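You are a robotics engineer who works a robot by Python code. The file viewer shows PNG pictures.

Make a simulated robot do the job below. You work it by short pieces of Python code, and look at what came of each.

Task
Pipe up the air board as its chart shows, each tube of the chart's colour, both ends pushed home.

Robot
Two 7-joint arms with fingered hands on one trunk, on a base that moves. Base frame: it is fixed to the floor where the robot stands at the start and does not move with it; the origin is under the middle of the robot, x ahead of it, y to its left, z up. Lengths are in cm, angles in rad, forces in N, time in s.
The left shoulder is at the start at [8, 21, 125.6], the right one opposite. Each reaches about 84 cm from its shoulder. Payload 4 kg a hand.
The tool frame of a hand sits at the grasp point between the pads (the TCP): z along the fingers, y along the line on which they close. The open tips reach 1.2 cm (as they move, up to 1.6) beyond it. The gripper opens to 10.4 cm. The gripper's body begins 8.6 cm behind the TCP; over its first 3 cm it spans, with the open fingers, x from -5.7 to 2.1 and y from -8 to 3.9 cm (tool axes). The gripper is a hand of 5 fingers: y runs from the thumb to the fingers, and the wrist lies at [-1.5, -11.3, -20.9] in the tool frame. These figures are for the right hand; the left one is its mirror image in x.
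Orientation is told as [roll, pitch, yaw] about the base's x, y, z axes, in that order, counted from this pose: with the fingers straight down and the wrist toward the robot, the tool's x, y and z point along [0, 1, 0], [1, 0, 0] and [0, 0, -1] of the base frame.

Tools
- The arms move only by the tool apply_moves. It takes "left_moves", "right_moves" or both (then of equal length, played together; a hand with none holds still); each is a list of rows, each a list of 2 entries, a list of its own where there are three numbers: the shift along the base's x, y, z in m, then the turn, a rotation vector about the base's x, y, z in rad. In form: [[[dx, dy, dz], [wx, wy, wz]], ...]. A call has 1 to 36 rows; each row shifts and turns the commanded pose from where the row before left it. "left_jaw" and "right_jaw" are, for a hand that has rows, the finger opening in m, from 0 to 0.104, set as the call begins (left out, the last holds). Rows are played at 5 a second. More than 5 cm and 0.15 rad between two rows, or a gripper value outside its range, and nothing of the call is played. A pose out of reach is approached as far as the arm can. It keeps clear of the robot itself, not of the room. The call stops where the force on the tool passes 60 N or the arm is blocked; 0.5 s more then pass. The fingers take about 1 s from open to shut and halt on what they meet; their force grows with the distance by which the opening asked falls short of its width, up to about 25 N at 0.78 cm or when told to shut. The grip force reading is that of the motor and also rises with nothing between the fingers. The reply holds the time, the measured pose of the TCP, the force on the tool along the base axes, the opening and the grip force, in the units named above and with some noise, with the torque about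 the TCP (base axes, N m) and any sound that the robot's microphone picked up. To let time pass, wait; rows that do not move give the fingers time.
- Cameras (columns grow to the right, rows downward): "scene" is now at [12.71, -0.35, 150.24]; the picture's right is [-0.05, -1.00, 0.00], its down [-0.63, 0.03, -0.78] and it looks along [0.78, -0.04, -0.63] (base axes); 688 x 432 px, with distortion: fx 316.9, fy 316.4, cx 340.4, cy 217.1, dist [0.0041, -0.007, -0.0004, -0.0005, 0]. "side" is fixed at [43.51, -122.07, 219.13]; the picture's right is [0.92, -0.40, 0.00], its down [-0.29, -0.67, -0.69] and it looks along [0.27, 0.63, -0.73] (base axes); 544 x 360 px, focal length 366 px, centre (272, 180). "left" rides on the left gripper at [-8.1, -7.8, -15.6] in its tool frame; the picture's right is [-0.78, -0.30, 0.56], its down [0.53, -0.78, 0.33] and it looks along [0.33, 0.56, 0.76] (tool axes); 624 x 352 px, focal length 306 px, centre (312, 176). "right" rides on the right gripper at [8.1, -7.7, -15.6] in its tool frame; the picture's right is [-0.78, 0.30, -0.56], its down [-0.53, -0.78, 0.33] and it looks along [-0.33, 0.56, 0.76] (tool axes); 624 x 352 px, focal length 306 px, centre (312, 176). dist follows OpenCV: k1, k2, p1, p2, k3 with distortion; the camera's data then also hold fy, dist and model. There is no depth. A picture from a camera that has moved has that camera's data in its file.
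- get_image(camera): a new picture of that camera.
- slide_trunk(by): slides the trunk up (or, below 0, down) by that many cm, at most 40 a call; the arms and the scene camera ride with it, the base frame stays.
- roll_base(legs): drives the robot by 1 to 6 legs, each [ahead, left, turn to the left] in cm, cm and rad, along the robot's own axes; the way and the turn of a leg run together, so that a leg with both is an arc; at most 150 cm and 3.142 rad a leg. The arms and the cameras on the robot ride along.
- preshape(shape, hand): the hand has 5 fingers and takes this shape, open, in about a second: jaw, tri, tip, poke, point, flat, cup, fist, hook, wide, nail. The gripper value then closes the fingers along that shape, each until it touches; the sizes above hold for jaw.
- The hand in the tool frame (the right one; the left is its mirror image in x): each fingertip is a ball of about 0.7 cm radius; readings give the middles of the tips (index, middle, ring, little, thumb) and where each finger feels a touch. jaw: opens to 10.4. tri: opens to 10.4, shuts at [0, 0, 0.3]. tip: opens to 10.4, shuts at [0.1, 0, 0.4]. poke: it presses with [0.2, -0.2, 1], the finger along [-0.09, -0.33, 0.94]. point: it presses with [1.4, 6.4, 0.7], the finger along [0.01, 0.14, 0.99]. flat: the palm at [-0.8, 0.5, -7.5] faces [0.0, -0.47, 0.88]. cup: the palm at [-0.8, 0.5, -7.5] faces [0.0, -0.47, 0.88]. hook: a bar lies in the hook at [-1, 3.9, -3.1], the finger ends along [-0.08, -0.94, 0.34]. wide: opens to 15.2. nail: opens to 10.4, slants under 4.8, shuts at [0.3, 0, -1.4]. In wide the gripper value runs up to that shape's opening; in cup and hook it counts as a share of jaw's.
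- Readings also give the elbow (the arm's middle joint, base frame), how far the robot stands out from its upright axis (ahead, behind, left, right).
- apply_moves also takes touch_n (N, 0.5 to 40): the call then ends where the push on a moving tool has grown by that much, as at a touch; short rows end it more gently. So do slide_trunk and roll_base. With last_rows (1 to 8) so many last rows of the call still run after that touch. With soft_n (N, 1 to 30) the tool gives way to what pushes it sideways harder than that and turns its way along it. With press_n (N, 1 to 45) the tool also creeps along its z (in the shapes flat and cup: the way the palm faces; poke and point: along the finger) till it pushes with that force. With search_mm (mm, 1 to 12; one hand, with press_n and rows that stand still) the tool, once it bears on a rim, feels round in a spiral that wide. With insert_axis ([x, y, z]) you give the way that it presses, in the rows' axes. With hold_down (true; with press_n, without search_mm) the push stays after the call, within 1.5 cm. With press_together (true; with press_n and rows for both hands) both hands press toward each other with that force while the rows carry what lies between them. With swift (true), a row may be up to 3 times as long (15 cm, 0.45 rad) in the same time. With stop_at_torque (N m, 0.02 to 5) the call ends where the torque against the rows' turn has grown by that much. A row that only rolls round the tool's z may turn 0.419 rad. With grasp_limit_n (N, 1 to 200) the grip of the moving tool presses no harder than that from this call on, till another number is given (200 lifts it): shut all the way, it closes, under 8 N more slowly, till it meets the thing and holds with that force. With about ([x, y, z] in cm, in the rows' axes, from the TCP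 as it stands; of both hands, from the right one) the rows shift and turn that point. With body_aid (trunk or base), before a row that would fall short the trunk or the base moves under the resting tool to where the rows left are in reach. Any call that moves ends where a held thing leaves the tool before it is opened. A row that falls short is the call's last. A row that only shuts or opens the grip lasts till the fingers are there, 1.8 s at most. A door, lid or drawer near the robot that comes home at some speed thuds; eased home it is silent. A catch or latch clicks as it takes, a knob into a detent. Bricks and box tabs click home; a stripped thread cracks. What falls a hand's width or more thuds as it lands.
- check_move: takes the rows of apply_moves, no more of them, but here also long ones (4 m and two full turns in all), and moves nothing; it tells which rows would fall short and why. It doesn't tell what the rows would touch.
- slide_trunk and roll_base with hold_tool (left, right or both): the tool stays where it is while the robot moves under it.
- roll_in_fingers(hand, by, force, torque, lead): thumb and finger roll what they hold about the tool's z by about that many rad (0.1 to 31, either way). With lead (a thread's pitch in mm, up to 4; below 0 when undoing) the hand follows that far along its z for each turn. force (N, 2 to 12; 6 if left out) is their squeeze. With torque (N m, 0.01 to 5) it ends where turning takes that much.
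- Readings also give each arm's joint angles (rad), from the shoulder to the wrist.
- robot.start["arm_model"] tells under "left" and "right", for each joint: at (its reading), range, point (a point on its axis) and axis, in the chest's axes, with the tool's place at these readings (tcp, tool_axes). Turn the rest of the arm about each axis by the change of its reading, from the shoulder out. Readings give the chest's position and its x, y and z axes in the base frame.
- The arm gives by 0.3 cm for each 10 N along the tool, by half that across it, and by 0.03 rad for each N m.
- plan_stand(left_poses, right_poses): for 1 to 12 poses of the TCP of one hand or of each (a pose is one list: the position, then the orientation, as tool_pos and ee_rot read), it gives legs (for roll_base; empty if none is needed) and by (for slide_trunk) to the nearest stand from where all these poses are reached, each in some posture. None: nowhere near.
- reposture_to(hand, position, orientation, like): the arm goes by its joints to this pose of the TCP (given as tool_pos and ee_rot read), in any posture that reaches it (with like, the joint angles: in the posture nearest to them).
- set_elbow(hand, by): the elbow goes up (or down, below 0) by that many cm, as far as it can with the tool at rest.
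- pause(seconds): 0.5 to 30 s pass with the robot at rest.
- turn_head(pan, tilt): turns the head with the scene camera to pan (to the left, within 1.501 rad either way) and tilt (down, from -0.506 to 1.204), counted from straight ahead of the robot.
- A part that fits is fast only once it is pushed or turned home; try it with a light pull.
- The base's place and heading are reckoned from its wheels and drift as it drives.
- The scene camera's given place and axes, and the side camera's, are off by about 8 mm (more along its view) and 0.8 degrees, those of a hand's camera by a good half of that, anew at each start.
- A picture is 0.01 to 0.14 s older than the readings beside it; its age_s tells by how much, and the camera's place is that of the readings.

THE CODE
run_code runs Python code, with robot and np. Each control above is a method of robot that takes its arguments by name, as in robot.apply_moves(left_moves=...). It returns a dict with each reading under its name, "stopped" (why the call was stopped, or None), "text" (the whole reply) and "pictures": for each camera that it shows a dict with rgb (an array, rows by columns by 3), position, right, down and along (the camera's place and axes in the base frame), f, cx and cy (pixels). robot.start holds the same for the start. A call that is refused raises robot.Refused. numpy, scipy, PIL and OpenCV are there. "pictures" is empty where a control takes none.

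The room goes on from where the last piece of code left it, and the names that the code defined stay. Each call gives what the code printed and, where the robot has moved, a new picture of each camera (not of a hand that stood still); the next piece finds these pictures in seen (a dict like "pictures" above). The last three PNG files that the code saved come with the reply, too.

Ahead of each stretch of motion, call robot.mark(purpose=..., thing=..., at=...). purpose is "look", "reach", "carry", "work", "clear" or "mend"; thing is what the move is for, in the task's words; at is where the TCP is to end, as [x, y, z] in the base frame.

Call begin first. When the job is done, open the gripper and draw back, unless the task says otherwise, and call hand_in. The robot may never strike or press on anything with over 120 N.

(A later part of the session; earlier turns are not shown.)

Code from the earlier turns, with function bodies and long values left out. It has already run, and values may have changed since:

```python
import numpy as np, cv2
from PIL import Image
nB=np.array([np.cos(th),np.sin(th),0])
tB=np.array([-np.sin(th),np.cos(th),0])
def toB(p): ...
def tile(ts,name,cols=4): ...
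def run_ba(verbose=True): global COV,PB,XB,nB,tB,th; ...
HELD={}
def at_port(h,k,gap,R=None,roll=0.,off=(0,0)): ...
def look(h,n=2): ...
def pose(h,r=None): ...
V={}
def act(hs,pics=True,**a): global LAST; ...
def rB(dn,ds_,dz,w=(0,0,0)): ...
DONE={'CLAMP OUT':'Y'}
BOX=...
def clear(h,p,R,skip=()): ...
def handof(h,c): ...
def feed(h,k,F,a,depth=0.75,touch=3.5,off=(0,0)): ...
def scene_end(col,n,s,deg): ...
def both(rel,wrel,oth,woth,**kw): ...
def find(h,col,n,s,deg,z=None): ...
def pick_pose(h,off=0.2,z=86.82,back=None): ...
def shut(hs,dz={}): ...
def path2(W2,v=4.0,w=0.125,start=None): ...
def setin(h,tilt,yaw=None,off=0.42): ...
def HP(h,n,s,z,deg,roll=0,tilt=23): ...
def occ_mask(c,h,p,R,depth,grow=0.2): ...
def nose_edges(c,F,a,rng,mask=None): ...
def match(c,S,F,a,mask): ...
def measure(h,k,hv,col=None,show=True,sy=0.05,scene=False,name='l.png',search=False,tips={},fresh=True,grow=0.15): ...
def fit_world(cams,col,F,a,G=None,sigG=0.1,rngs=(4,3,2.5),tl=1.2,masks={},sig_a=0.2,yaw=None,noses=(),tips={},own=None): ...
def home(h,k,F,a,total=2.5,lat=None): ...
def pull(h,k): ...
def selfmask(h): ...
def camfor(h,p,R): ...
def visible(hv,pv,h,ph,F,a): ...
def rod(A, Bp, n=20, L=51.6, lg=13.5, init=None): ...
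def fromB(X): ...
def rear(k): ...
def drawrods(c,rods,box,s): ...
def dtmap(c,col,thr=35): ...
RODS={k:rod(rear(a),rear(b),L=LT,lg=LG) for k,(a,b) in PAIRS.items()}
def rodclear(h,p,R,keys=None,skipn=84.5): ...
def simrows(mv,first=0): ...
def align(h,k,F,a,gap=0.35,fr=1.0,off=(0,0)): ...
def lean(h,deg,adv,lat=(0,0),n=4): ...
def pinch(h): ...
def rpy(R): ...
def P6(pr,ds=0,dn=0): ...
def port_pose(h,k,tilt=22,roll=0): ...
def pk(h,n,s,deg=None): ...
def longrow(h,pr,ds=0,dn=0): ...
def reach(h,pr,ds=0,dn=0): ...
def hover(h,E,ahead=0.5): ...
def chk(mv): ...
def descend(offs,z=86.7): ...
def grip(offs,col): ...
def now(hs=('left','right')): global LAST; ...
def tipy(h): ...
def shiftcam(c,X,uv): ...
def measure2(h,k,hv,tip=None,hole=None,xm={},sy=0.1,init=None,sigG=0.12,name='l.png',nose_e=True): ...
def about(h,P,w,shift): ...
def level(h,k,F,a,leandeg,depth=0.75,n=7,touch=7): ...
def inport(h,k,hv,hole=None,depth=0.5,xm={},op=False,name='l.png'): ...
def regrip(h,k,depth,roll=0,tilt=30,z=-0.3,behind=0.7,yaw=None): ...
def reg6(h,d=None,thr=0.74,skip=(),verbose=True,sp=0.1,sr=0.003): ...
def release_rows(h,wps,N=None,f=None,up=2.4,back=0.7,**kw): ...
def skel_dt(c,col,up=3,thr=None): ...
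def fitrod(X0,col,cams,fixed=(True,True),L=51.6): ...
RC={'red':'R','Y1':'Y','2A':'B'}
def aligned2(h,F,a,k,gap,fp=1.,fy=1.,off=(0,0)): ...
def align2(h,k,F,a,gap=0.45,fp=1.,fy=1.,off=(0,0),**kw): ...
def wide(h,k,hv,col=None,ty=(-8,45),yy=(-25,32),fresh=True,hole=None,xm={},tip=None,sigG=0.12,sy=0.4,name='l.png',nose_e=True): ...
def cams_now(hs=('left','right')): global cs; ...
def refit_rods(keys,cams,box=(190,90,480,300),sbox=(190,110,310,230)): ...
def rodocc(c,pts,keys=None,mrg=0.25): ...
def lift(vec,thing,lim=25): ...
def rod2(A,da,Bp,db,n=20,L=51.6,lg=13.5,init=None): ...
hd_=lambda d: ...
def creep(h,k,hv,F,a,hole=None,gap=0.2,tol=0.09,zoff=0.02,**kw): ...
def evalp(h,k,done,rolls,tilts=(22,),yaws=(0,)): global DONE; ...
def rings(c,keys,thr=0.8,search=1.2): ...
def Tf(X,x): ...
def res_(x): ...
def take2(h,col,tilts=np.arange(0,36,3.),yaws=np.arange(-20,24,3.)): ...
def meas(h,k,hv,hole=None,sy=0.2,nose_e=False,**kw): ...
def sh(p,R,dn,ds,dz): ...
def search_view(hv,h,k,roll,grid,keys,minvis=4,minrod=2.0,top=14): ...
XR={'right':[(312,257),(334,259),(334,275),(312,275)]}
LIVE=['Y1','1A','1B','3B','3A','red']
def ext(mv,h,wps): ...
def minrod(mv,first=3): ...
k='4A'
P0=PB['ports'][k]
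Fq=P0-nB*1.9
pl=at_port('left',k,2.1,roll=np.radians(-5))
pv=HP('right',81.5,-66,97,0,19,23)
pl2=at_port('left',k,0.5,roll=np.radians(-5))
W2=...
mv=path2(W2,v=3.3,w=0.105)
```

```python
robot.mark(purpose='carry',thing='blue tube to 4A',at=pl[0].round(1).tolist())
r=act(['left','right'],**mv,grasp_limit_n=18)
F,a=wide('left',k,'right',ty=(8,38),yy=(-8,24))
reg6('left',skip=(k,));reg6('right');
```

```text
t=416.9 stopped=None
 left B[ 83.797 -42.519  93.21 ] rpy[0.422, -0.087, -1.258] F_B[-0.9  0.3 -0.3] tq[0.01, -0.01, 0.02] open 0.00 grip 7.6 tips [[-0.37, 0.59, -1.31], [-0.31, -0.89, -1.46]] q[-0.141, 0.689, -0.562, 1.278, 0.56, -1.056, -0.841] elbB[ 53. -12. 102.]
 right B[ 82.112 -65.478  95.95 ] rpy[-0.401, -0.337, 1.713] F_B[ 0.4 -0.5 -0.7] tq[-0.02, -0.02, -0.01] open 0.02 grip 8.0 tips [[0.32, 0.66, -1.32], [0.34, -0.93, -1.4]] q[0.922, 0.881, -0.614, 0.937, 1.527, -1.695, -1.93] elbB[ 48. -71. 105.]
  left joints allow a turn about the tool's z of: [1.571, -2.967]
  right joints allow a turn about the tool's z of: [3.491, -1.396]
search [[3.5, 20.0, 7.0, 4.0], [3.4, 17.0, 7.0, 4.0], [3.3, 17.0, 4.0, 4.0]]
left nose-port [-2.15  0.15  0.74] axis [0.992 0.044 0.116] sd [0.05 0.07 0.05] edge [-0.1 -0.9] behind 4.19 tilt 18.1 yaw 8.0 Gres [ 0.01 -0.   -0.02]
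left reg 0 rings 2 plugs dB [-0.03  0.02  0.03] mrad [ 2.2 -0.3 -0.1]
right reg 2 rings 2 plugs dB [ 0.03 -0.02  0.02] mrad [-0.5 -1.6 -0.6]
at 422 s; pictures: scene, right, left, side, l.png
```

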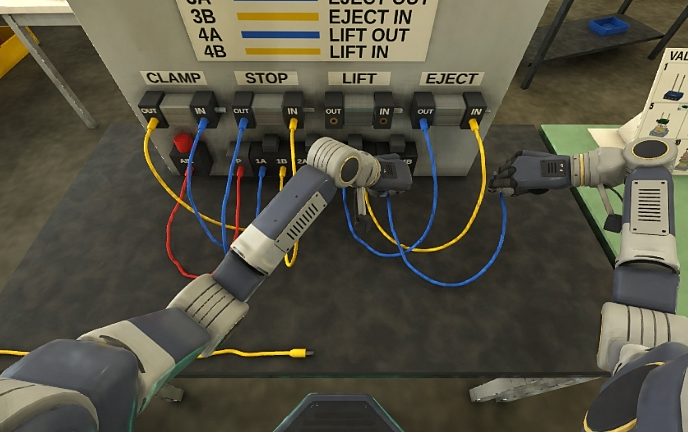

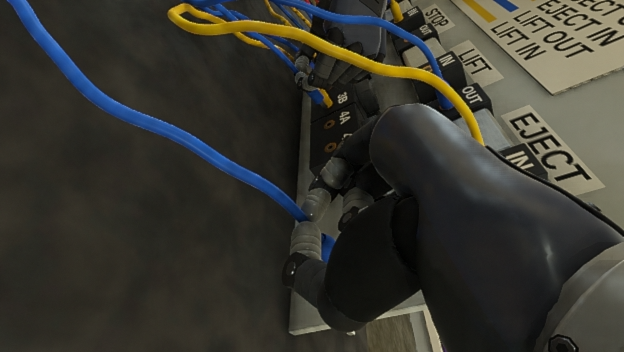

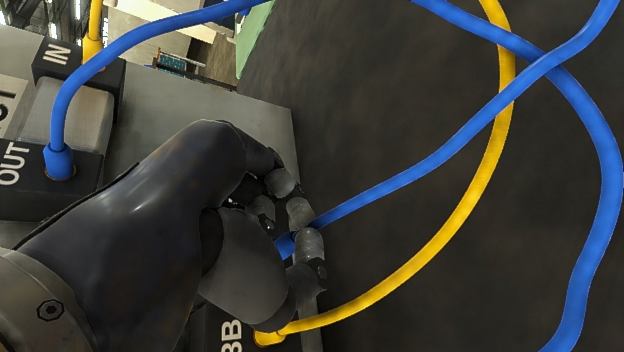

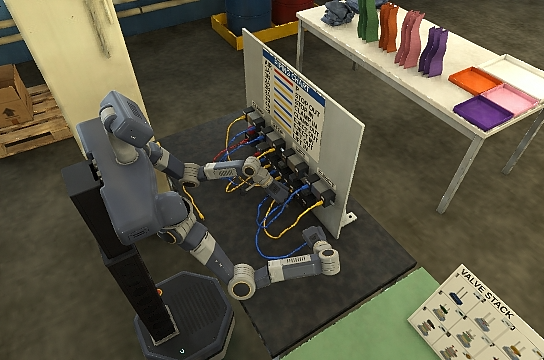

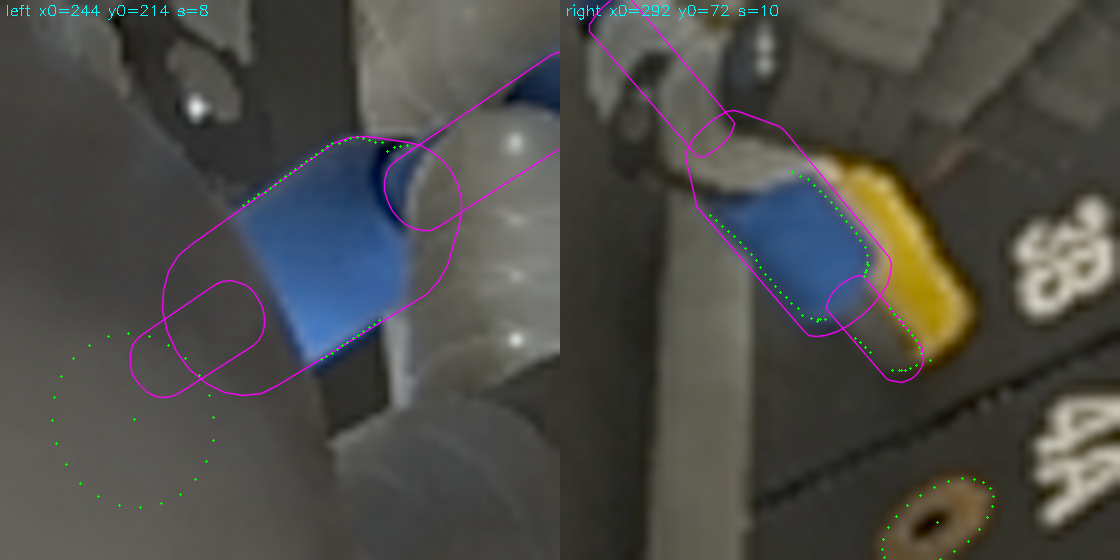

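```python
r=align2('left',k,F,a,gap=0.6,fp=0.6,fy=0.6,grasp_limit_n=25)
F,a=wide('left',k,'right',ty=(8,35),yy=(-4,22))
```

```text
axis after [0.999 0.018 0.047] clear at home [ 0.3 32.  32.4  1.   2.3  5. ]
t=423.7 stopped=None
 left B[ 85.536 -42.723  92.74 ] rpy[0.352, -0.071, -1.276] F_B[0.3 0.8 0.8] tq[-0.01, -0.01, 0.0] open 0.00 grip 11.1 tips [[-0.83, 0.57, -1.35], [-0.42, -0.84, -1.32]] q[-0.159, 0.777, -0.538, 1.136, 0.665, -1.077, -0.904] elbB[ 55. -12. 103.]
  left joints allow a turn about the tool's z of: [1.222, -2.793]
search [[6.1, 26.0, 14.0, 4.0], [6.1, 26.0, 11.0, 4.0], [5.7, 26.0, 14.0, 4.3]]
left nose-port [-0.82 -0.75 -0.69] axis [ 0.991 -0.111 -0.076] sd [0.05 0.04 0.04] edge [-0.1 -0.2] behind 3.94 tilt 25.8 yaw 14.6 Gres [-0.01  0.05 -0.01]
at 424 s; pictures: scene, left, side, l.png
```

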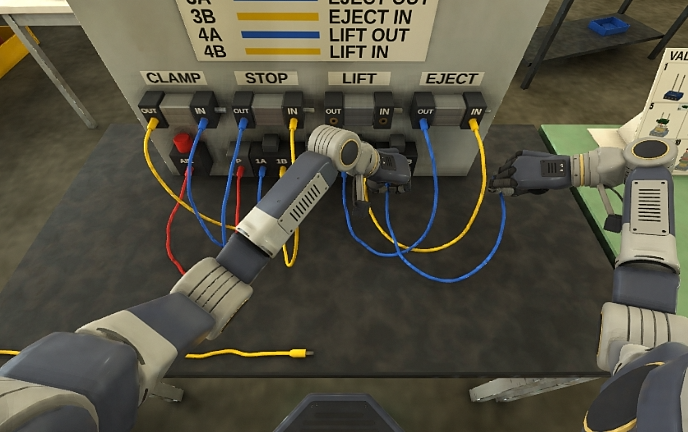

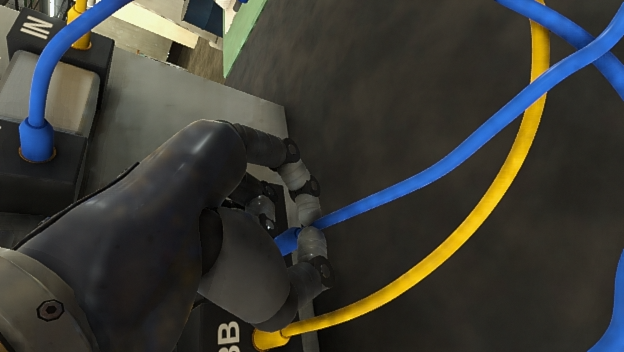

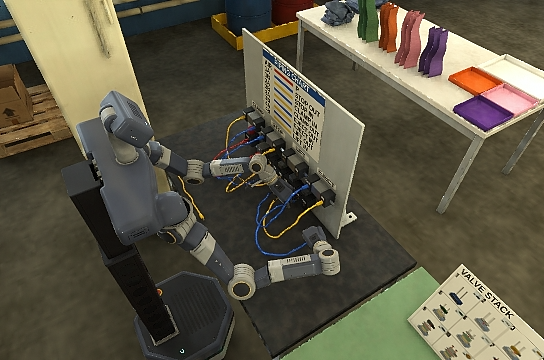

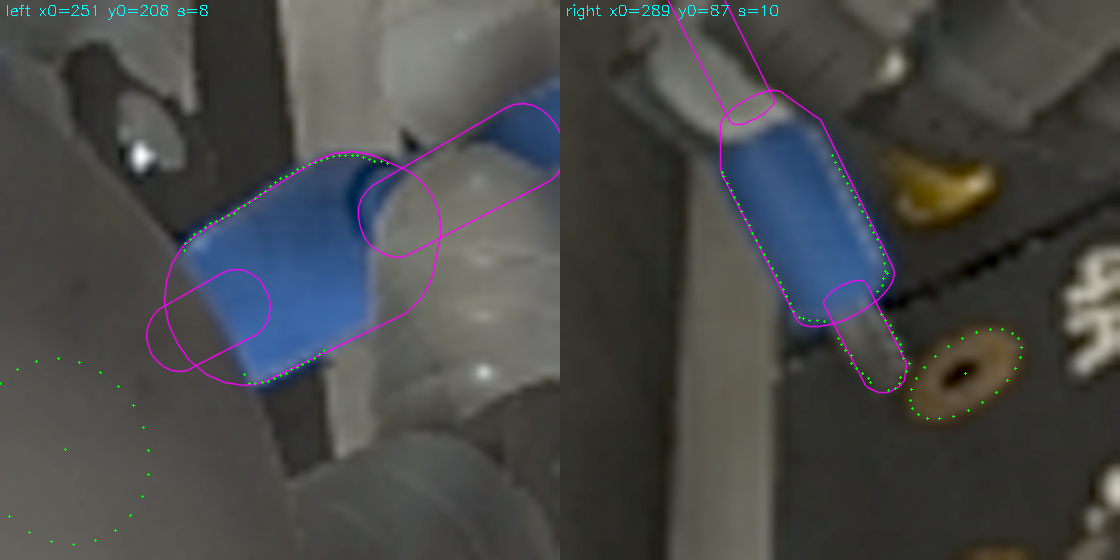

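```python
r=align2('left',k,F,a,gap=0.32,fp=0.7,fy=0.8)
F,a=meas('left',k,'right',sy=0.4,nose_e=True)
```

```text
axis after [ 0.999 -0.022 -0.023] clear at home [ 0.6 33.  33.4  1.   2.4  5. ]
t=425.0 stopped=None
 left B[ 86.007 -42.314  93.23 ] rpy[0.404, -0.09, -1.194] F_B[-1.7 -0.5  0.1] tq[0.02, -0.01, 0.01] open 0.00 grip 11.2 tips [[-0.83, 0.57, -1.35], [-0.42, -0.84, -1.32]] q[-0.161, 0.738, -0.543, 1.194, 0.546, -1.028, -0.798] elbB[ 55. -12. 103.]
  left joints allow a turn about the tool's z of: [1.396, -2.618]
left nose-port [-0.32 -0.01 -0.12] axis [ 1.    -0.006 -0.023] sd [0.05 0.04 0.04] edge [-0.1 -0.3] behind 3.98 tilt 25.7 yaw 13.7 Gres [ 0.02 -0.03 -0.04]
at 425 s; pictures: scene, left, side, l.png
```

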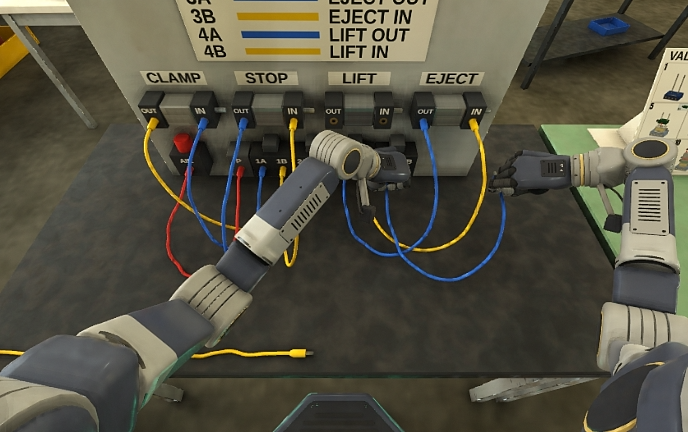

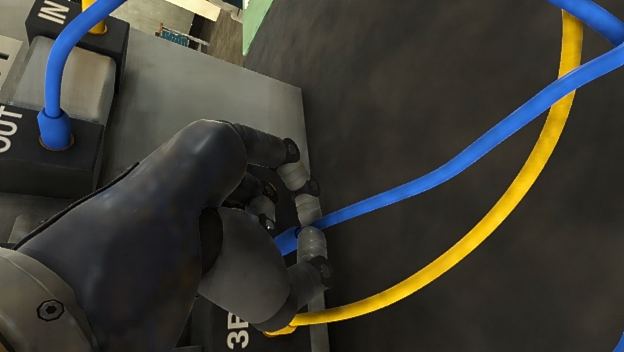

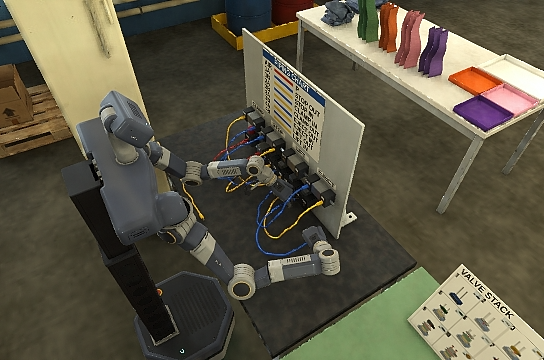

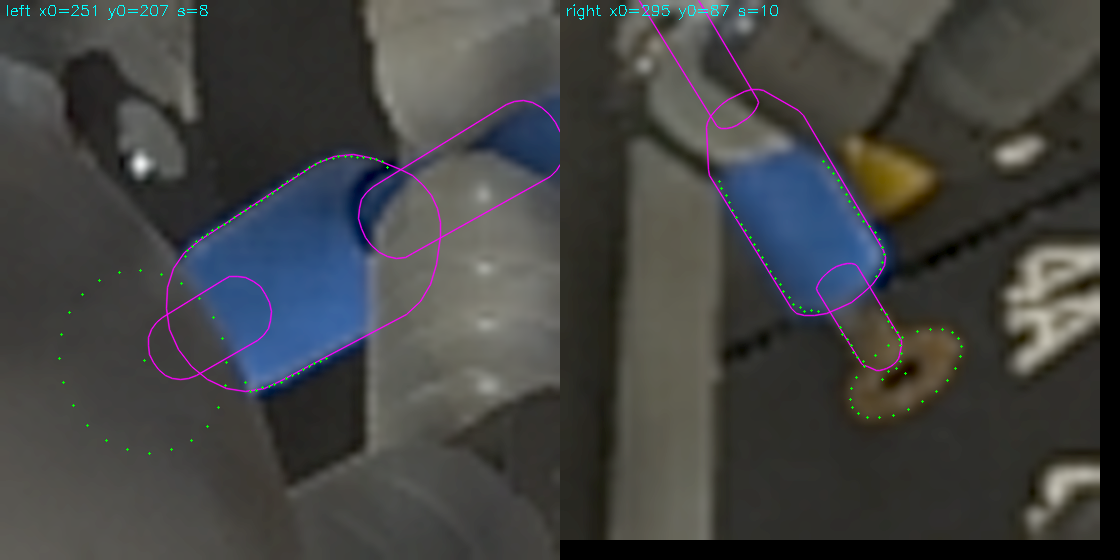

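```python
F,a=creep('left',k,'right',F,a,gap=0.2,zoff=-0.02,sy=0.4)
```

```text
t=425.6 stopped=None
 left B[ 85.981 -42.502  93.44 ] rpy[0.404, -0.088, -1.195] F_B[0.7 0.6 0. ] tq[0.02, 0.02, 0.01] open 0.00 grip 11.1 tips [[-0.83, 0.57, -1.35], [-0.42, -0.84, -1.32]] q[-0.164, 0.744, -0.543, 1.189, 0.548, -1.028, -0.796] elbB[ 55. -13. 103.]
  left joints allow a turn about the tool's z of: [1.396, -2.618]
left nose-port [-0.25 -0.19 -0.05] axis [ 0.999 -0.017 -0.039] sd [0.05 0.04 0.05] edge [-0.1 -0.2] behind 3.92 tilt 26.8 yaw 14.3 Gres [ 0.   -0.01 -0.  ]
at 426 s; pictures: scene, side, l.png
```

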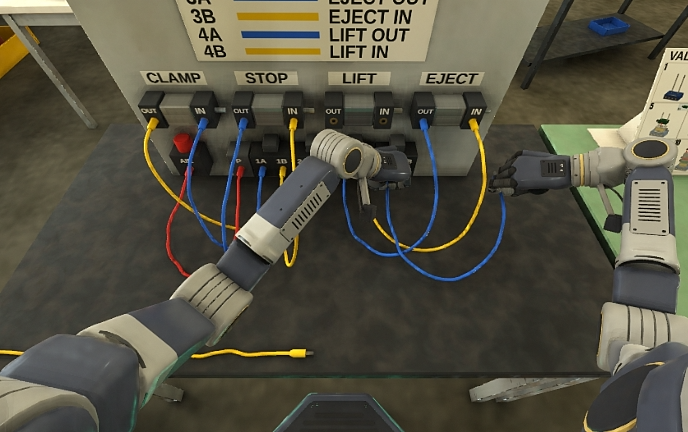

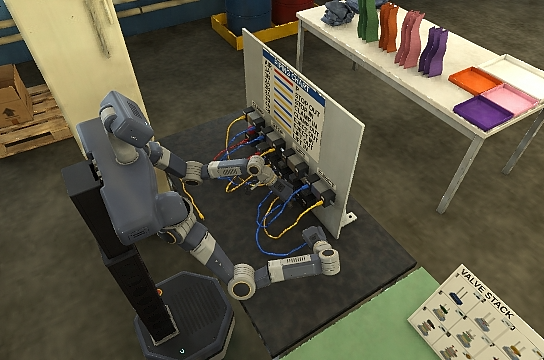

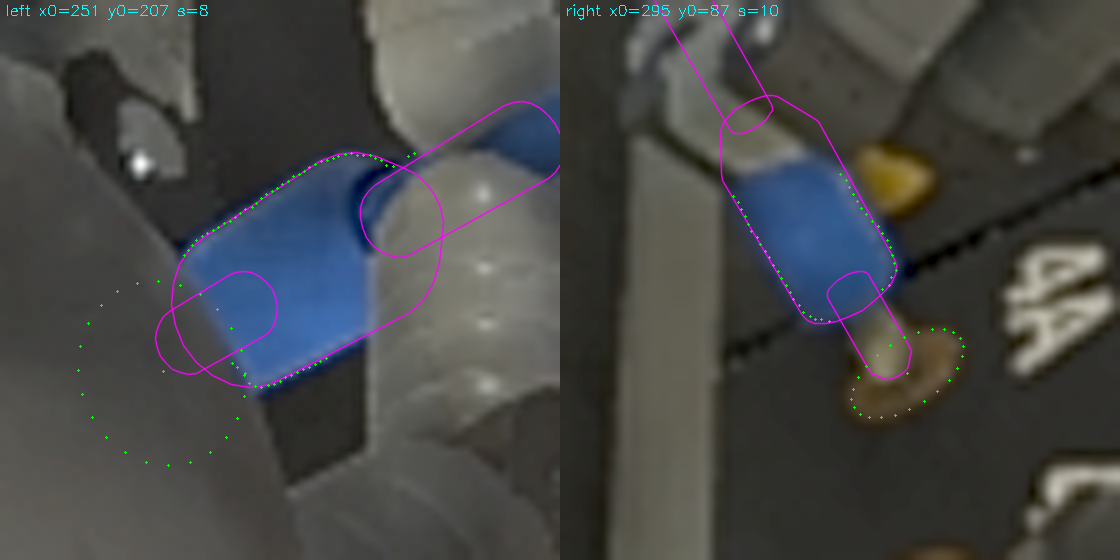

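```python
F,a=creep('left',k,'right',F+tB*0.03,a,gap=0.18,zoff=-0.01,sy=0.4)
```

```text
t=426.1 stopped=None
 left B[ 86.157 -42.184  93.32 ] rpy[0.404, -0.09, -1.194] F_B[-0.4  0.7  0. ] tq[0.01, 0.0, 0.0] open 0.00 grip 11.0 tips [[-0.83, 0.57, -1.35], [-0.42, -0.84, -1.32]] q[-0.159, 0.745, -0.541, 1.189, 0.552, -1.03, -0.801] elbB[ 55. -13. 102.]
  left joints allow a turn about the tool's z of: [1.222, -2.618]
left nose-port [-0.09  0.11  0.02] axis [ 1.     0.003 -0.016] sd [0.06 0.04 0.06] edge [-0.1 -0.3] behind 4.05 tilt 25.2 yaw 13.3 Gres [ 0.06 -0.07 -0.08]
at 426 s; pictures: scene, side, l.png
```

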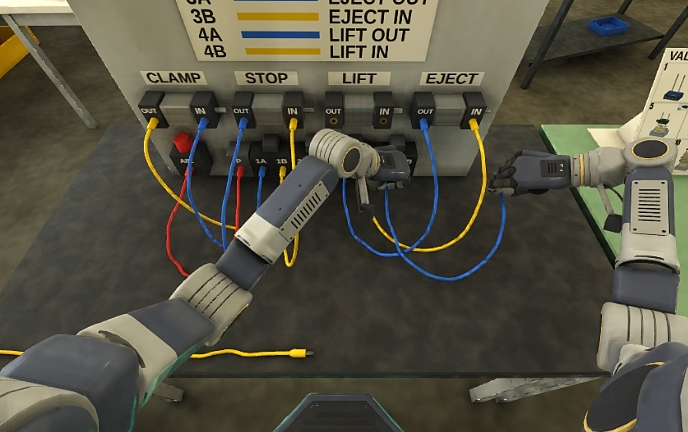

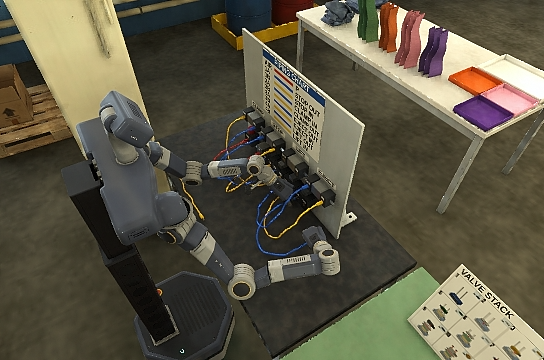

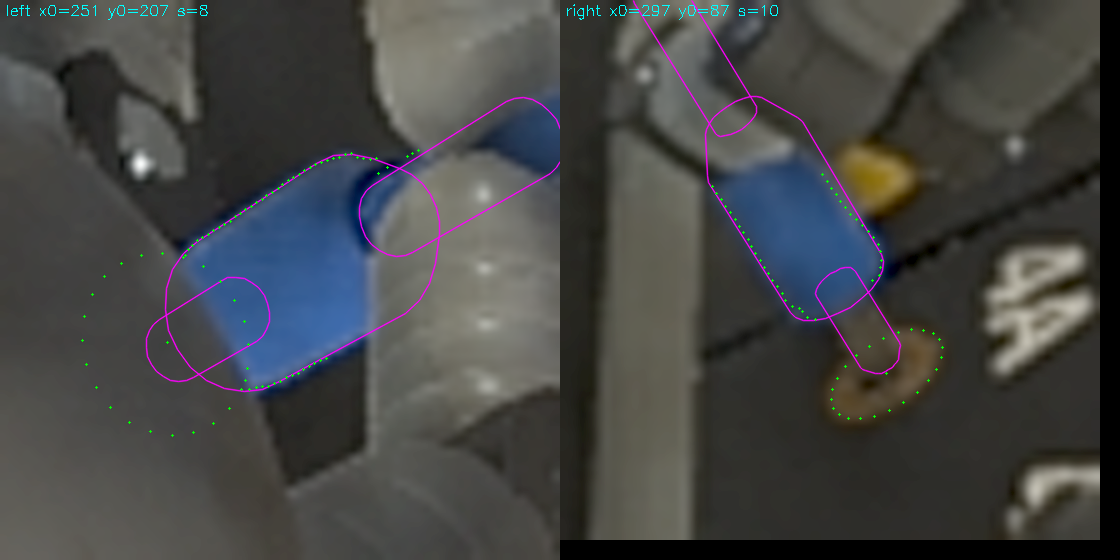

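```python
r=act(['left'],left_moves=[rB(0.12,-0.04,-0.01)]+[rB(0.25,0,0)]*3,touch_n=3.5)
F,a=meas('left',k,'right',sy=0.4)
```

```text
t=427.6 stopped=stopped in row 4 (left hand): the force on the tool changed by as much as was asked; the commanded pose now lies on the row's line, as far along as the tool got
 left B[ 86.75  -42.348  93.48 ] rpy[0.402, -0.086, -1.196] F_B[-2.9 -0.7 -0.4] tq[-0.01, -0.03, -0.04] open 0.00 grip 19.0 tips [[-0.43, 0.54, -1.28], [-0.29, -0.85, -1.48]] q[-0.164, 0.761, -0.538, 1.162, 0.564, -1.023, -0.813] elbB[ 55. -13. 103.]
  left joints allow a turn about the tool's z of: [1.222, -2.618]
  stopped in row 4 (left hand): the force on the tool changed by as much as was asked; the commanded pose now lies on the row's line, as far along as the tool got
left nose-port [ 0.42 -0.05  0.05] axis [ 0.999 -0.031 -0.04 ] sd [0.05 0.04 0.06] edge [-0.1 -0.2] behind 4.02 tilt 27.0 yaw 14.7 Gres [-0.01  0.01  0.01]
at 428 s; pictures: scene, left, side, l.png
```

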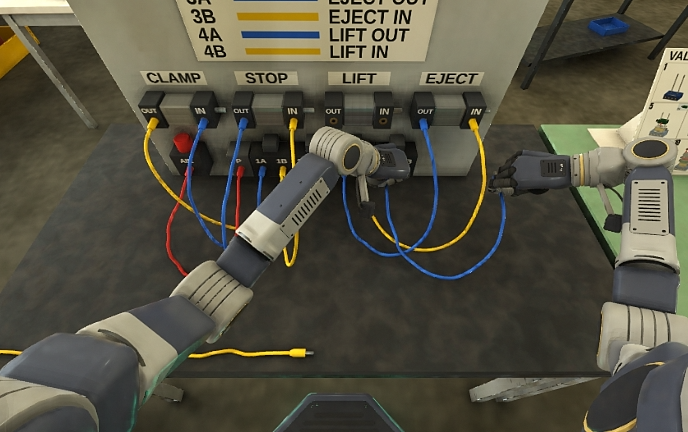

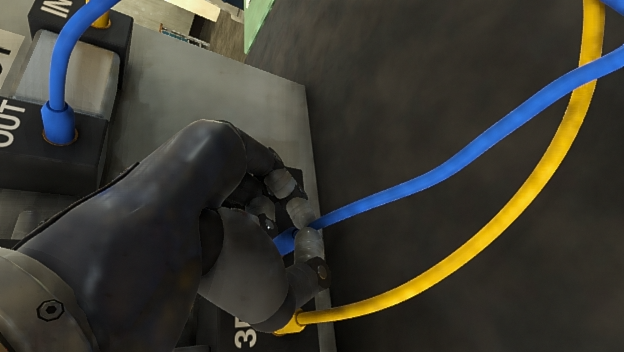

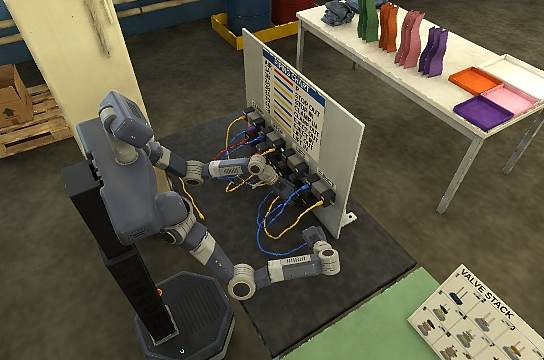

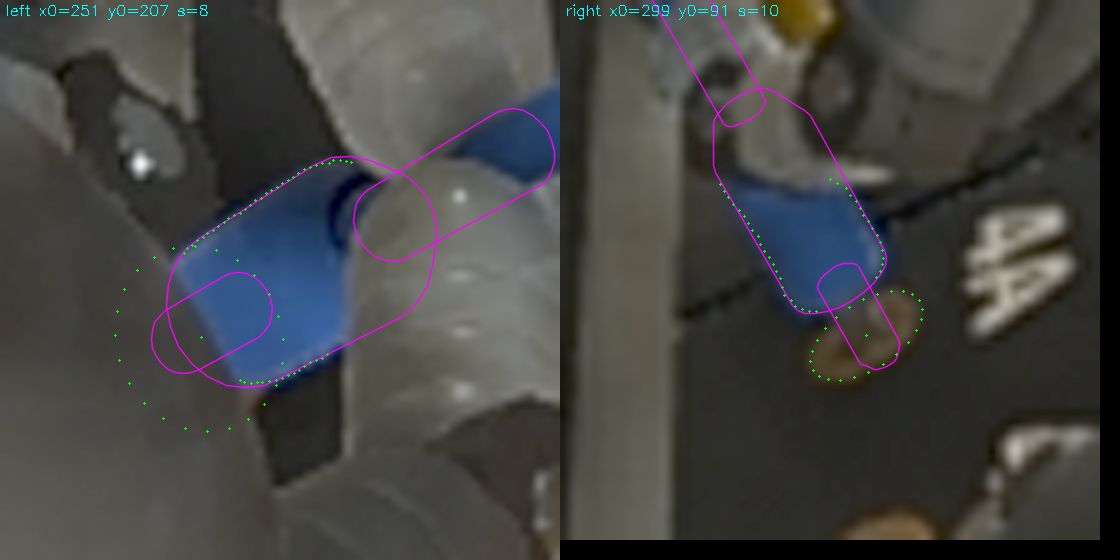

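```python
ok=home('left',k,F,a,lat=(-0.08,-0.18));print(ok)
if ok: r=pull('left',k)
F,a,M=inport('left',k,'right',depth=1.35 if ok else 0.8)
```

```text
t=430.3 stopped=None
 left B[ 88.194 -42.49   93.13 ] rpy[0.401, -0.079, -1.202] F_B[-21.9   0.3  -1.6] tq[0.04, -0.23, -0.01] open 0.03 grip 25.1 tips [[-0.36, 0.52, -1.49], [-0.35, -0.9, -1.66]] q[-0.183, 0.817, -0.527, 1.047, 0.606, -0.984, -0.86] elbB[ 56. -13. 104.]
  left_mean force: [-21.55, -2.72, -1.46]
  left_touch: [[0.19, 0.38, -1.08], None, None, None, None]
  right_mean force: [0.34, -0.19, -0.64]
  left joints allow a turn about the tool's z of: [1.047, -2.443]
  heard: snap
True
t=431.4 stopped=None
 left B[ 87.387 -42.265  93.16 ] rpy[0.409, -0.084, -1.195] F_B[ 2.9 -2.6 -1.6] tq[0.07, 0.02, 0.02] open 0.00 grip 24.8 tips [[-0.4, 0.61, -1.22], [-0.24, -0.85, -1.4]] q[-0.168, 0.771, -0.534, 1.138, 0.564, -1.011, -0.822] elbB[ 55. -13. 103.]
  left_mean force: [3.03, -1.94, -1.08]
  right_mean force: [-0.13, -0.32, -0.15]
  left joints allow a turn about the tool's z of: [1.222, -2.618]
left depth 1.12 axis [1.    0.01  0.016] rear [-3.   -0.1  -0.03] tips mid [-4.21  0.05  0.3 ] edge [-0.4 -0.3]
at 431 s; pictures: scene, left, side, l.png
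```

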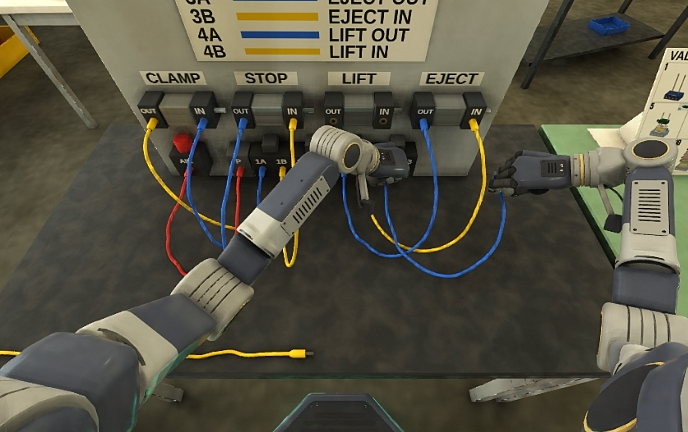

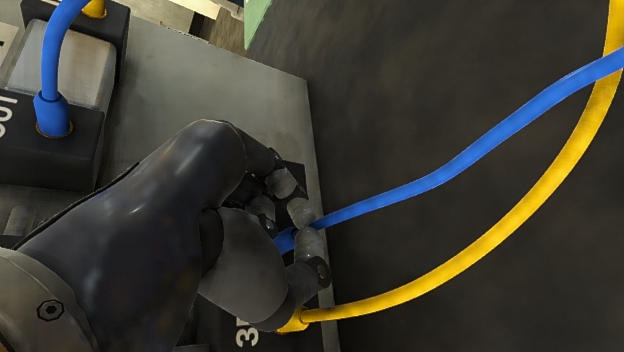

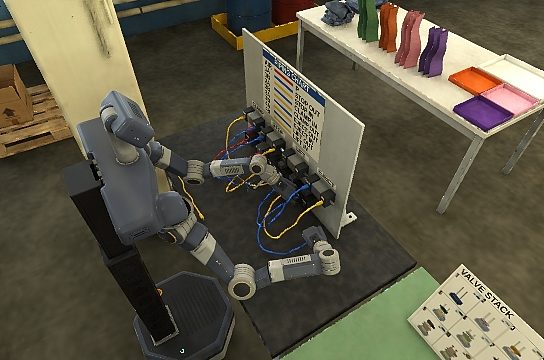

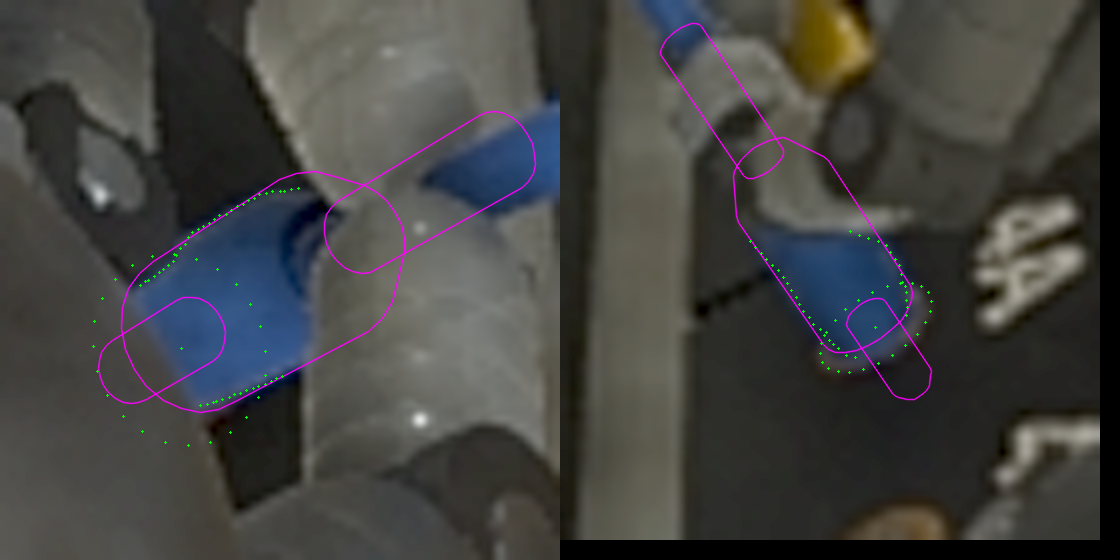

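```python
DONE['4A']='B'
V['right']=look('right',3);tile([take2('right','B')],'l.png')
k='LIFT OUT';P0=PB['ports'][k];Fq=P0-nB*1.9
for ro in(0,8): ph=at_port('right',k,-1.4,roll=np.radians(ro));print(clear('right',*ph).round(1)[:7],clear('right',*ph)[7:].min().round(1),rodclear('right',*ph),reach('right',ph)[:100])
o=search_view('left','right',k,5,((78,81,84),(-16,-13,-10,-7),(109,111,113),(-8,4,14),(-30,-18,-6)),['1B','1A','2A','Y1'],minvis=4,minrod=2.2,top=14)
```

```text
right start 21.0 -5.0 4.3 in hand: tilt,yaw [21.6 -5.4] y,off,front,edge [-0.09  0.36  4.32 -0.48]
[ 9.6 29.6 29.9  8.4  1.4  5.8 21. ] 4.3 {'Y1': 12.9, '1A': 13.7, '1B': 4.1, '3B': 14.3, '3A': 12.8, 'red': 23.0} every row is in reach
[ 9.6 30.1 30.4  8.3  1.5  5.8 21. ] 4.9 {'Y1': 13.0, '1A': 14.1, '1B': 4.6, '3B': 14.0, '3A': 12.0, 'red': 23.3} every row is in reach
161
(6, 3.1, (84, -16, 111, 4, -18), [307.0, 148.0], 'dist 32 elev 24 az 38', 2.9, 7.7)
(6, 2.1, (84, -16, 111, -8, -30), [316.0, 190.0], 'dist 33 elev 17 az 30', 2.2, 8.4)
(6, 2.4, (84, -16, 111, 4, -30), [332.0, 165.0], 'dist 33 elev 18 az 36', 2.2, 8.4)
(6, 2.9, (84, -16, 113, 4, -30), [347.0, 173.0], 'dist 33 elev 22 az 36', 4.2, 8.6)
(6, 3.6, (84, -16, 113, 4, -18), [323.0, 155.0], 'dist 33 elev 28 az 38', 4.9, 7.9)
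(6, 2.6, (84, -16, 113, -8, -30), [331.0, 198.0], 'dist 34 elev 20 az 30', 4.2, 8.9)
(6, 3.2, (84, -16, 113, -8, -18), [310.0, 181.0], 'dist 34 elev 25 az 31', 4.8, 8.2)
(6, 3.4, (84, -13, 111, 4, -6), [278.0, 115.0], 'dist 34 elev 27 az 36', 2.8, 9.9)
(6, 2.9, (84, -13, 113, 14, -30), [366.0, 135.0], 'dist 34 elev 22 az 38', 4.4, 11.3)
(6, 2.1, (84, -13, 111, 4, -30), [336.0, 148.0], 'dist 35 elev 16 az 33', 2.4, 11.3)
(6, 2.8, (84, -13, 111, 4, -18), [308.0, 130.0], 'dist 35 elev 22 az 34', 2.6, 10.6)
(6, 2.6, (84, -13, 113, 4, -30), [350.0, 157.0], 'dist 35 elev 20 az 33', 4.4, 11.5)
(6, 3.2, (84, -13, 113, 4, -18), [323.0, 137.0], 'dist 35 elev 25 az 34', 4.6, 10.9)
(6, 3.4, (84, -10, 111, 14, -6), [289.0, 68.0], 'dist 35 elev 26 az 37', 3.1, 12.7)
at 431 s; pictures: scene, side, l.png
```

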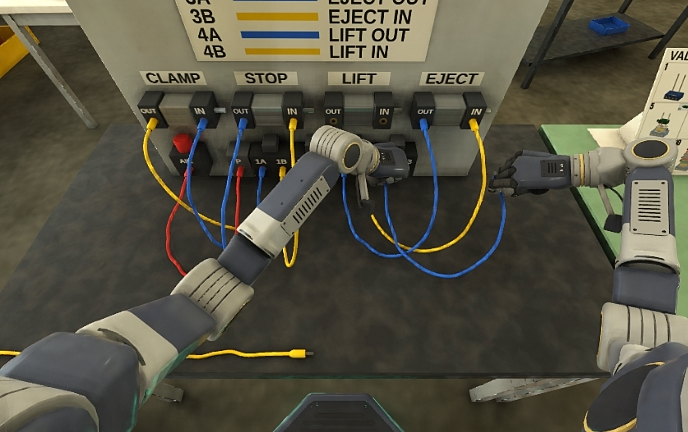

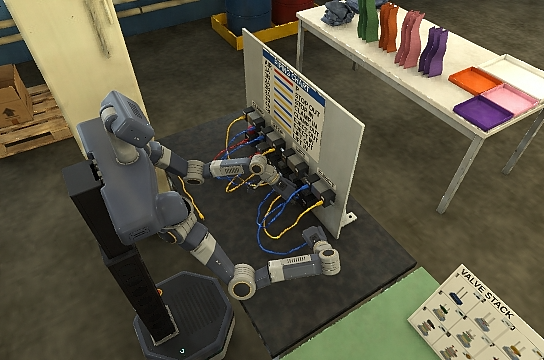

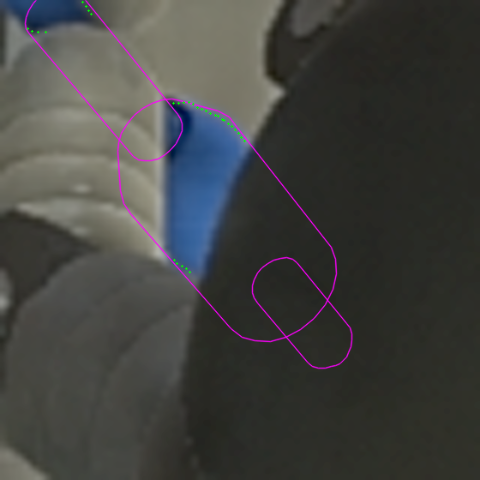

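```python
import inspect
out=[]
for n,v in list(globals().items()):
    if inspect.isfunction(v):
        try: out.append(n+str(inspect.signature(v)))
        except Exception as e: out.append(n)
print('\n'.join(out))
print(DONE.keys(), LIVE, RC, HELD)
```

```text
crop(im, x0, y0, x1, y1, s, name)
grab(cam, n=6)
gcrop(im, x0, y0, x1, y1, s, name, step=10, gain=1.0, marks=None)
least_squares(fun, x0, jac='2-point', bounds=(-inf, inf), method='trf', ftol=1e-08, xtol=1e-08, gtol=1e-08, x_scale=None, loss='linear', f_scale=1.0, diff_step=None, tr_solver=None, tr_options=None, jac_sparsity=None, max_nfev=None, verbose=0, args=(), kwargs=None, callback=None, workers=None)
camR(c)
proj(c, X)
ray(c, uv)
hit(c, uv, p0, n)
tri(obs)
sheet(im, pts, name, r=14, s=8, cols=6)
toolR(rpy)
rpy_of(R)
sleeve_c(im, p, col, r)
tips(r, h)
pert(c, e)
pk(h, n, s, deg=None)
unpack(x)
res(x)
FK(h, q)
IK(h, p, R, q0, it=60, pull=0.0, qc=None)
graspR(h, ang, tilt, roll=0.0)
toB(p)
swivel_scan(h, p, R, n=14, seed=0)
map_coordinates(input, coordinates, output=None, order=3, mode='constant', cval=0.0, prefilter=True)
gaussian_filter(input, sigma, order=0, output=None, mode='reflect', cval=0.0, truncate=4.0, *, radius=None, axes=None)
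score(im, col)
circ(P, a, r, n=24)
hull(c, F, a, secs)
parts(c, F, a, S=None, tl=2.0)
sdist(H, p)
samp(H, step)
edges(c, sc_im, F, a, rng=3.0, mask=None, tl=2.0, S=None)
eres(c, E, F, a, S=None)
avec(ang, pit=0.0)
fit_table(c, col, F, ang, rngs=(5, 3, 2.5), mask=None, tl=0.6)
overlay(c, items, name=None, r=30, s=8, pts=None, cen=None, gain=1.2)
tile(ts, name, cols=4)
init_from_px(c, uv_c, ang, z=87.05)
port_px(c, X, search=1.2, Ro=0.83, Ri=0.43)
add_view(cam, d, stand, Eg, ports, plugs, skip=(), thr=0.8, search=1.2, show=None)
mkP(x)
viewcam(o, P, e=None)
ba_res(x, detail=False)
run_ba(verbose=True)
W(n, s, z)
pose(h, r=None)
path(p0, R0_, wps, v=4.2, w=0.13, N=None, smooth=True)
brief(r, hs=('left', 'right'))
rows_for(moves, **kw)
go(moves, jaw={}, v=4.2, w=0.13, check=False, hold=0, smooth=True, **kw)
plgs()
known_res(P)
toT(X, p=None, R=None, h='right')
tcp(h, G, R)
thumbmask(poly)
insR(h, aT, roll=0.0)
mid(Ra, Rb, u)
at_port(h, k, gap, R=None, roll=0.0, off=(0, 0))
cpose(h, d)
look(h, n=2)
act(hs, pics=True, **a)
Tw(h, d, x)
tipsW(h)
toolcam(h)
hand_pose(h, x)
fit_hand(h, d, col, x0, sig=(0.5, 0.05, 0.03, 0.5, 0.5), rngs=(6, 4, 3, 2.5), mask=None, tl=0.5)
hp(h, n, s, z, deg, roll=0.0)
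refit(h)
register(h, d=None, thr=0.92, skip=())
nose(h, dl=0)
quick(h)
tn(h, G, R)
hn(h, n, s, z, deg, roll=0.0, tilt=None)
plug_world(h, dl=0)
camat(h, p, R)
sideview(hv, h, k, dv, dl, r=35, s=10)
au(q, t=48)
ZT()
trace(c, col, P0, d, half=2.0, wid=0.9, n=11)
fit_rail(cs_, col, P0, ang, half=2.0, zsig=0.15, wid=0.9)
scene_plug(d, col, uv, deg)
rB(dn, ds_, dz, w=(0, 0, 0))
camw(h, dv)
fit_world(cams, col, F, a, G=None, sigG=0.1, rngs=(4, 3, 2.5), tl=1.2, masks={}, sig_a=0.2, yaw=None, noses=(), tips={}, own=None)
aligned(h, F, a, k, gap, off=(0, 0), fr=1.0)
sethand(h, F, a)
measure(h, k, hv, col=None, show=True, sy=0.05, scene=False, name='l.png', search=False, tips={}, fresh=True, grow=0.15)
topview(c, n0, n1, s0, s1, k=10, z=86.45, name=None, gain=1.3, step=5)
spheres(h, p, R)
drawS(c, h, p, R, box, s)
clear(h, p, R, skip=())
hh(pl, Rl, pr, Rr)
sim(moves, **kw)
take(h, col, tilts=array([ 0.,  3.,  6.,  9., 12., 15., 18., 21., 24., 27., 30., 33.]), yaws=array([-20., -17., -14., -11.,  -8.,  -5.,  -2.,   1.,   4.,   7.,  10.,  13.,  16.,  19.,  22.]))
movecam(c, e)
reg6(h, d=None, thr=0.74, skip=(), verbose=True, sp=0.1, sr=0.003)
handof(h, c)
feed(h, k, F, a, depth=0.75, touch=3.5, off=(0, 0))
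pull(h, k)
scene_end(col, n, s, deg)
release_rows(h, wps, N=None, f=None, up=2.4, back=0.7, **kw)
both(rel, wrel, oth, woth, **kw)
simrows(mv, first=0)
find(h, col, n, s, deg, z=None)
pick_pose(h, off=0.2, z=86.82, back=None)
descend(offs, z=86.7)
shut(hs, dz={})
lift(vec, thing, lim=25)
path2(W2, v=4.0, w=0.125, start=None)
setin(h, tilt, yaw=None, off=0.42)
HP(h, n, s, z, deg, roll=0, tilt=23)
occ_mask(c, h, p, R, depth, grow=0.2)
nose_edges(c, F, a, rng, mask=None)
match(c, S, F, a, mask)
home(h, k, F, a, total=2.5, lat=None)
selfmask(h)
camfor(h, p, R)
visible(hv, pv, h, ph, F, a)
distance_transform_edt(input, sampling=None, return_distances=True, return_indices=False, distances=None, indices=None)
rod(A, Bp, n=20, L=51.6, lg=13.5, init=None)
fromB(X)
rear(k)
drawrods(c, rods, box, s)
dtmap(c, col, thr=35)
rodclear(h, p, R, keys=None, skipn=84.5)
align(h, k, F, a, gap=0.35, fr=1.0, off=(0, 0))
lean(h, deg, adv, lat=(0, 0), n=4)
pinch(h)
rpy(R)
P6(pr, ds=0, dn=0)
port_pose(h, k, tilt=22, roll=0)
longrow(h, pr, ds=0, dn=0)
reach(h, pr, ds=0, dn=0)
hover(h, E, ahead=0.5)
chk(mv)
findE(h, col, E)
grip(offs, col)
now(hs=('left', 'right'))
tipy(h)
shiftcam(c, X, uv)
measure2(h, k, hv, tip=None, hole=None, xm={}, sy=0.1, init=None, sigG=0.12, name='l.png', nose_e=True)
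about(h, P, w, shift)
level(h, k, F, a, leandeg, depth=0.75, n=7, touch=7)
inport(h, k, hv, hole=None, depth=0.5, xm={}, op=False, name='l.png')
regrip(h, k, depth, roll=0, tilt=30, z=-0.3, behind=0.7, yaw=None)
edt(input, sampling=None, return_distances=True, return_indices=False, distances=None, indices=None)
maximum_filter(input, size=None, footprint=None, output=None, mode='reflect', cval=0.0, origin=0, *, axes=None)
skel_dt(c, col, up=3, thr=None)
fitrod(X0, col, cams, fixed=(True, True), L=51.6)
aligned2(h, F, a, k, gap, fp=1.0, fy=1.0, off=(0, 0))
align2(h, k, F, a, gap=0.45, fp=1.0, fy=1.0, off=(0, 0), **kw)
wide(h, k, hv, col=None, ty=(-8, 45), yy=(-25, 32), fresh=True, hole=None, xm={}, tip=None, sigG=0.12, sy=0.4, name='l.png', nose_e=True)
cams_now(hs=('left', 'right'))
refit_rods(keys, cams, box=(190, 90, 480, 300), sbox=(190, 110, 310, 230))
rodocc(c, pts, keys=None, mrg=0.25)
res_(x)
rod2(A, da, Bp, db, n=20, L=51.6, lg=13.5, init=None)
hd_(d)
meas(h, k, hv, hole=None, sy=0.2, nose_e=False, **kw)
creep(h, k, hv, F, a, hole=None, gap=0.2, tol=0.09, zoff=0.02, **kw)
evalp(h, k, done, rolls, tilts=(22,), yaws=(0,))
sh(p, R, dn, ds, dz)
rings(c, keys, thr=0.8, search=1.2)
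Tf(X, x)
take2(h, col, tilts=array([ 0.,  3.,  6.,  9., 12., 15., 18., 21., 24., 27., 30., 33.]), yaws=array([-20., -17., -14., -11.,  -8.,  -5.,  -2.,   1.,   4.,   7.,  10.,  13.,  16.,  19.,  22.]))
search_view(hv, h, k, roll, grid, keys, minvis=4, minrod=2.0, top=14)
ext(mv, h, wps)
minrod(mv, first=3)
dict_keys(['CLAMP OUT', '2B', 'CLAMP IN', '2A', 'AIR', 'P', '1A', 'STOP OUT', '1B', 'STOP IN', '3B', 'EJECT IN', '3A', 'EJECT OUT', '4A']) ['Y1', '1A', '1B', '3B', '3A', 'red'] {'red': 'R', 'Y1': 'Y', '2A': 'B', '1A': 'B', '1B': 'Y', '3B': 'Y', '3A': 'B'} {'left': {'x': array([ 0.436,  0.175, -0.15 ,  0.37 ,  4.15 ]), 'col': 'B', 'F': array([3.008, 0.897, 0.531]), 'a': array([0.893, 0.227, 0.389])}, 'right': {'x': array([ 0.377, -0.094, -0.089,  0.357,  4.317]), 'col': 'B', 'F': array([-3.615, -0.494,  0.495]), 'a': array([-0.926, -0.094,  0.367])}}
at 431 s; pictures: none, as the robot has not moved
```

```python
print({k:toB(v).round(2).tolist() for k,v in PB['ports'].items()})
print(XR, BOX)
```

```text
{'CLAMP OUT': [90.94, 5.48, 107.47], 'CLAMP IN': [90.93, -4.51, 107.47], 'STOP OUT': [90.93, -12.5, 107.47], 'STOP IN': [90.92, -22.51, 107.47], 'LIFT OUT': [90.91, -30.51, 107.47], 'LIFT IN': [90.9, -40.51, 107.47], 'EJECT OUT': [90.9, -48.51, 107.47], 'EJECT IN': [90.89, -58.49, 107.47], 'AIR': [90.91, 3.49, 94.02], 'P': [90.9, -8.51, 94.02], '1A': [90.89, -13.57, 94.02], '1B': [90.89, -18.35, 94.02], '2A': [90.88, -23.16, 94.02], '2B': [90.88, -27.94, 94.02], '3A': [90.88, -32.73, 94.02], '3B': [90.87, -37.53, 94.02], '4A': [90.87, -42.34, 94.02], '4B': [90.86, -47.13, 94.02]}
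{'right': [(312, 257), (334, 259), (334, 275), (312, 275)]} [(90.8, 96, -49.7, -6.1, 91.2, 98.4), (90.8, 96, 0.3, 6.3, 91.2, 98.05), (91.5, 95.3, 1.7, 5.0, 98.0, 101.2), (91.8, 96, -47, -14, 98.4, 100.4), (90.8, 96, -60.8, 7.6, 105.8, 111.1), (95.8, 100, -68, 16, 86, 160), (48, 120, -200, 38, 70, 86.05)]
at 431 s; pictures: none, as the robot has not moved
```

```python
now()
C=cams_now()
Image.fromarray(cv2.resize(C[0]['rgb'],None,fx=2,fy=2,interpolation=cv2.INTER_CUBIC)).save('s.png')
tile([C[2]['rgb'],C[3]['rgb']],'h.png')
k='LIFT OUT'
wl=[HP('left',83,-41,101,2,-10,23),HP('left',80,-33,111,3,-14,23),HP('left',81,-22,114,4,-18,23),HP('left',84,-14,112,4,-18,23)]
print(rpy(pose('left')[1]), toB(pinch('left')), toB(pinch('right')))
print(RODS.keys())
```

```text
dict_keys(['stopped', 'text', 'taken'])
scene reg 2 rings 0 plugs dB [0.01 0.01 0.  ] mrad [ 0.1 -0.5  0.5]
[ 0.406 -0.086 -1.193] [ 86.668 -42.282  94.079] [ 81.388 -65.747  96.839]
dict_keys(['Y1', '2A', '3B', '3A', '4A', '4B', 'red', '1A', '1B', 'tmp'])
at 431 s; pictures: s.png, h.png
```

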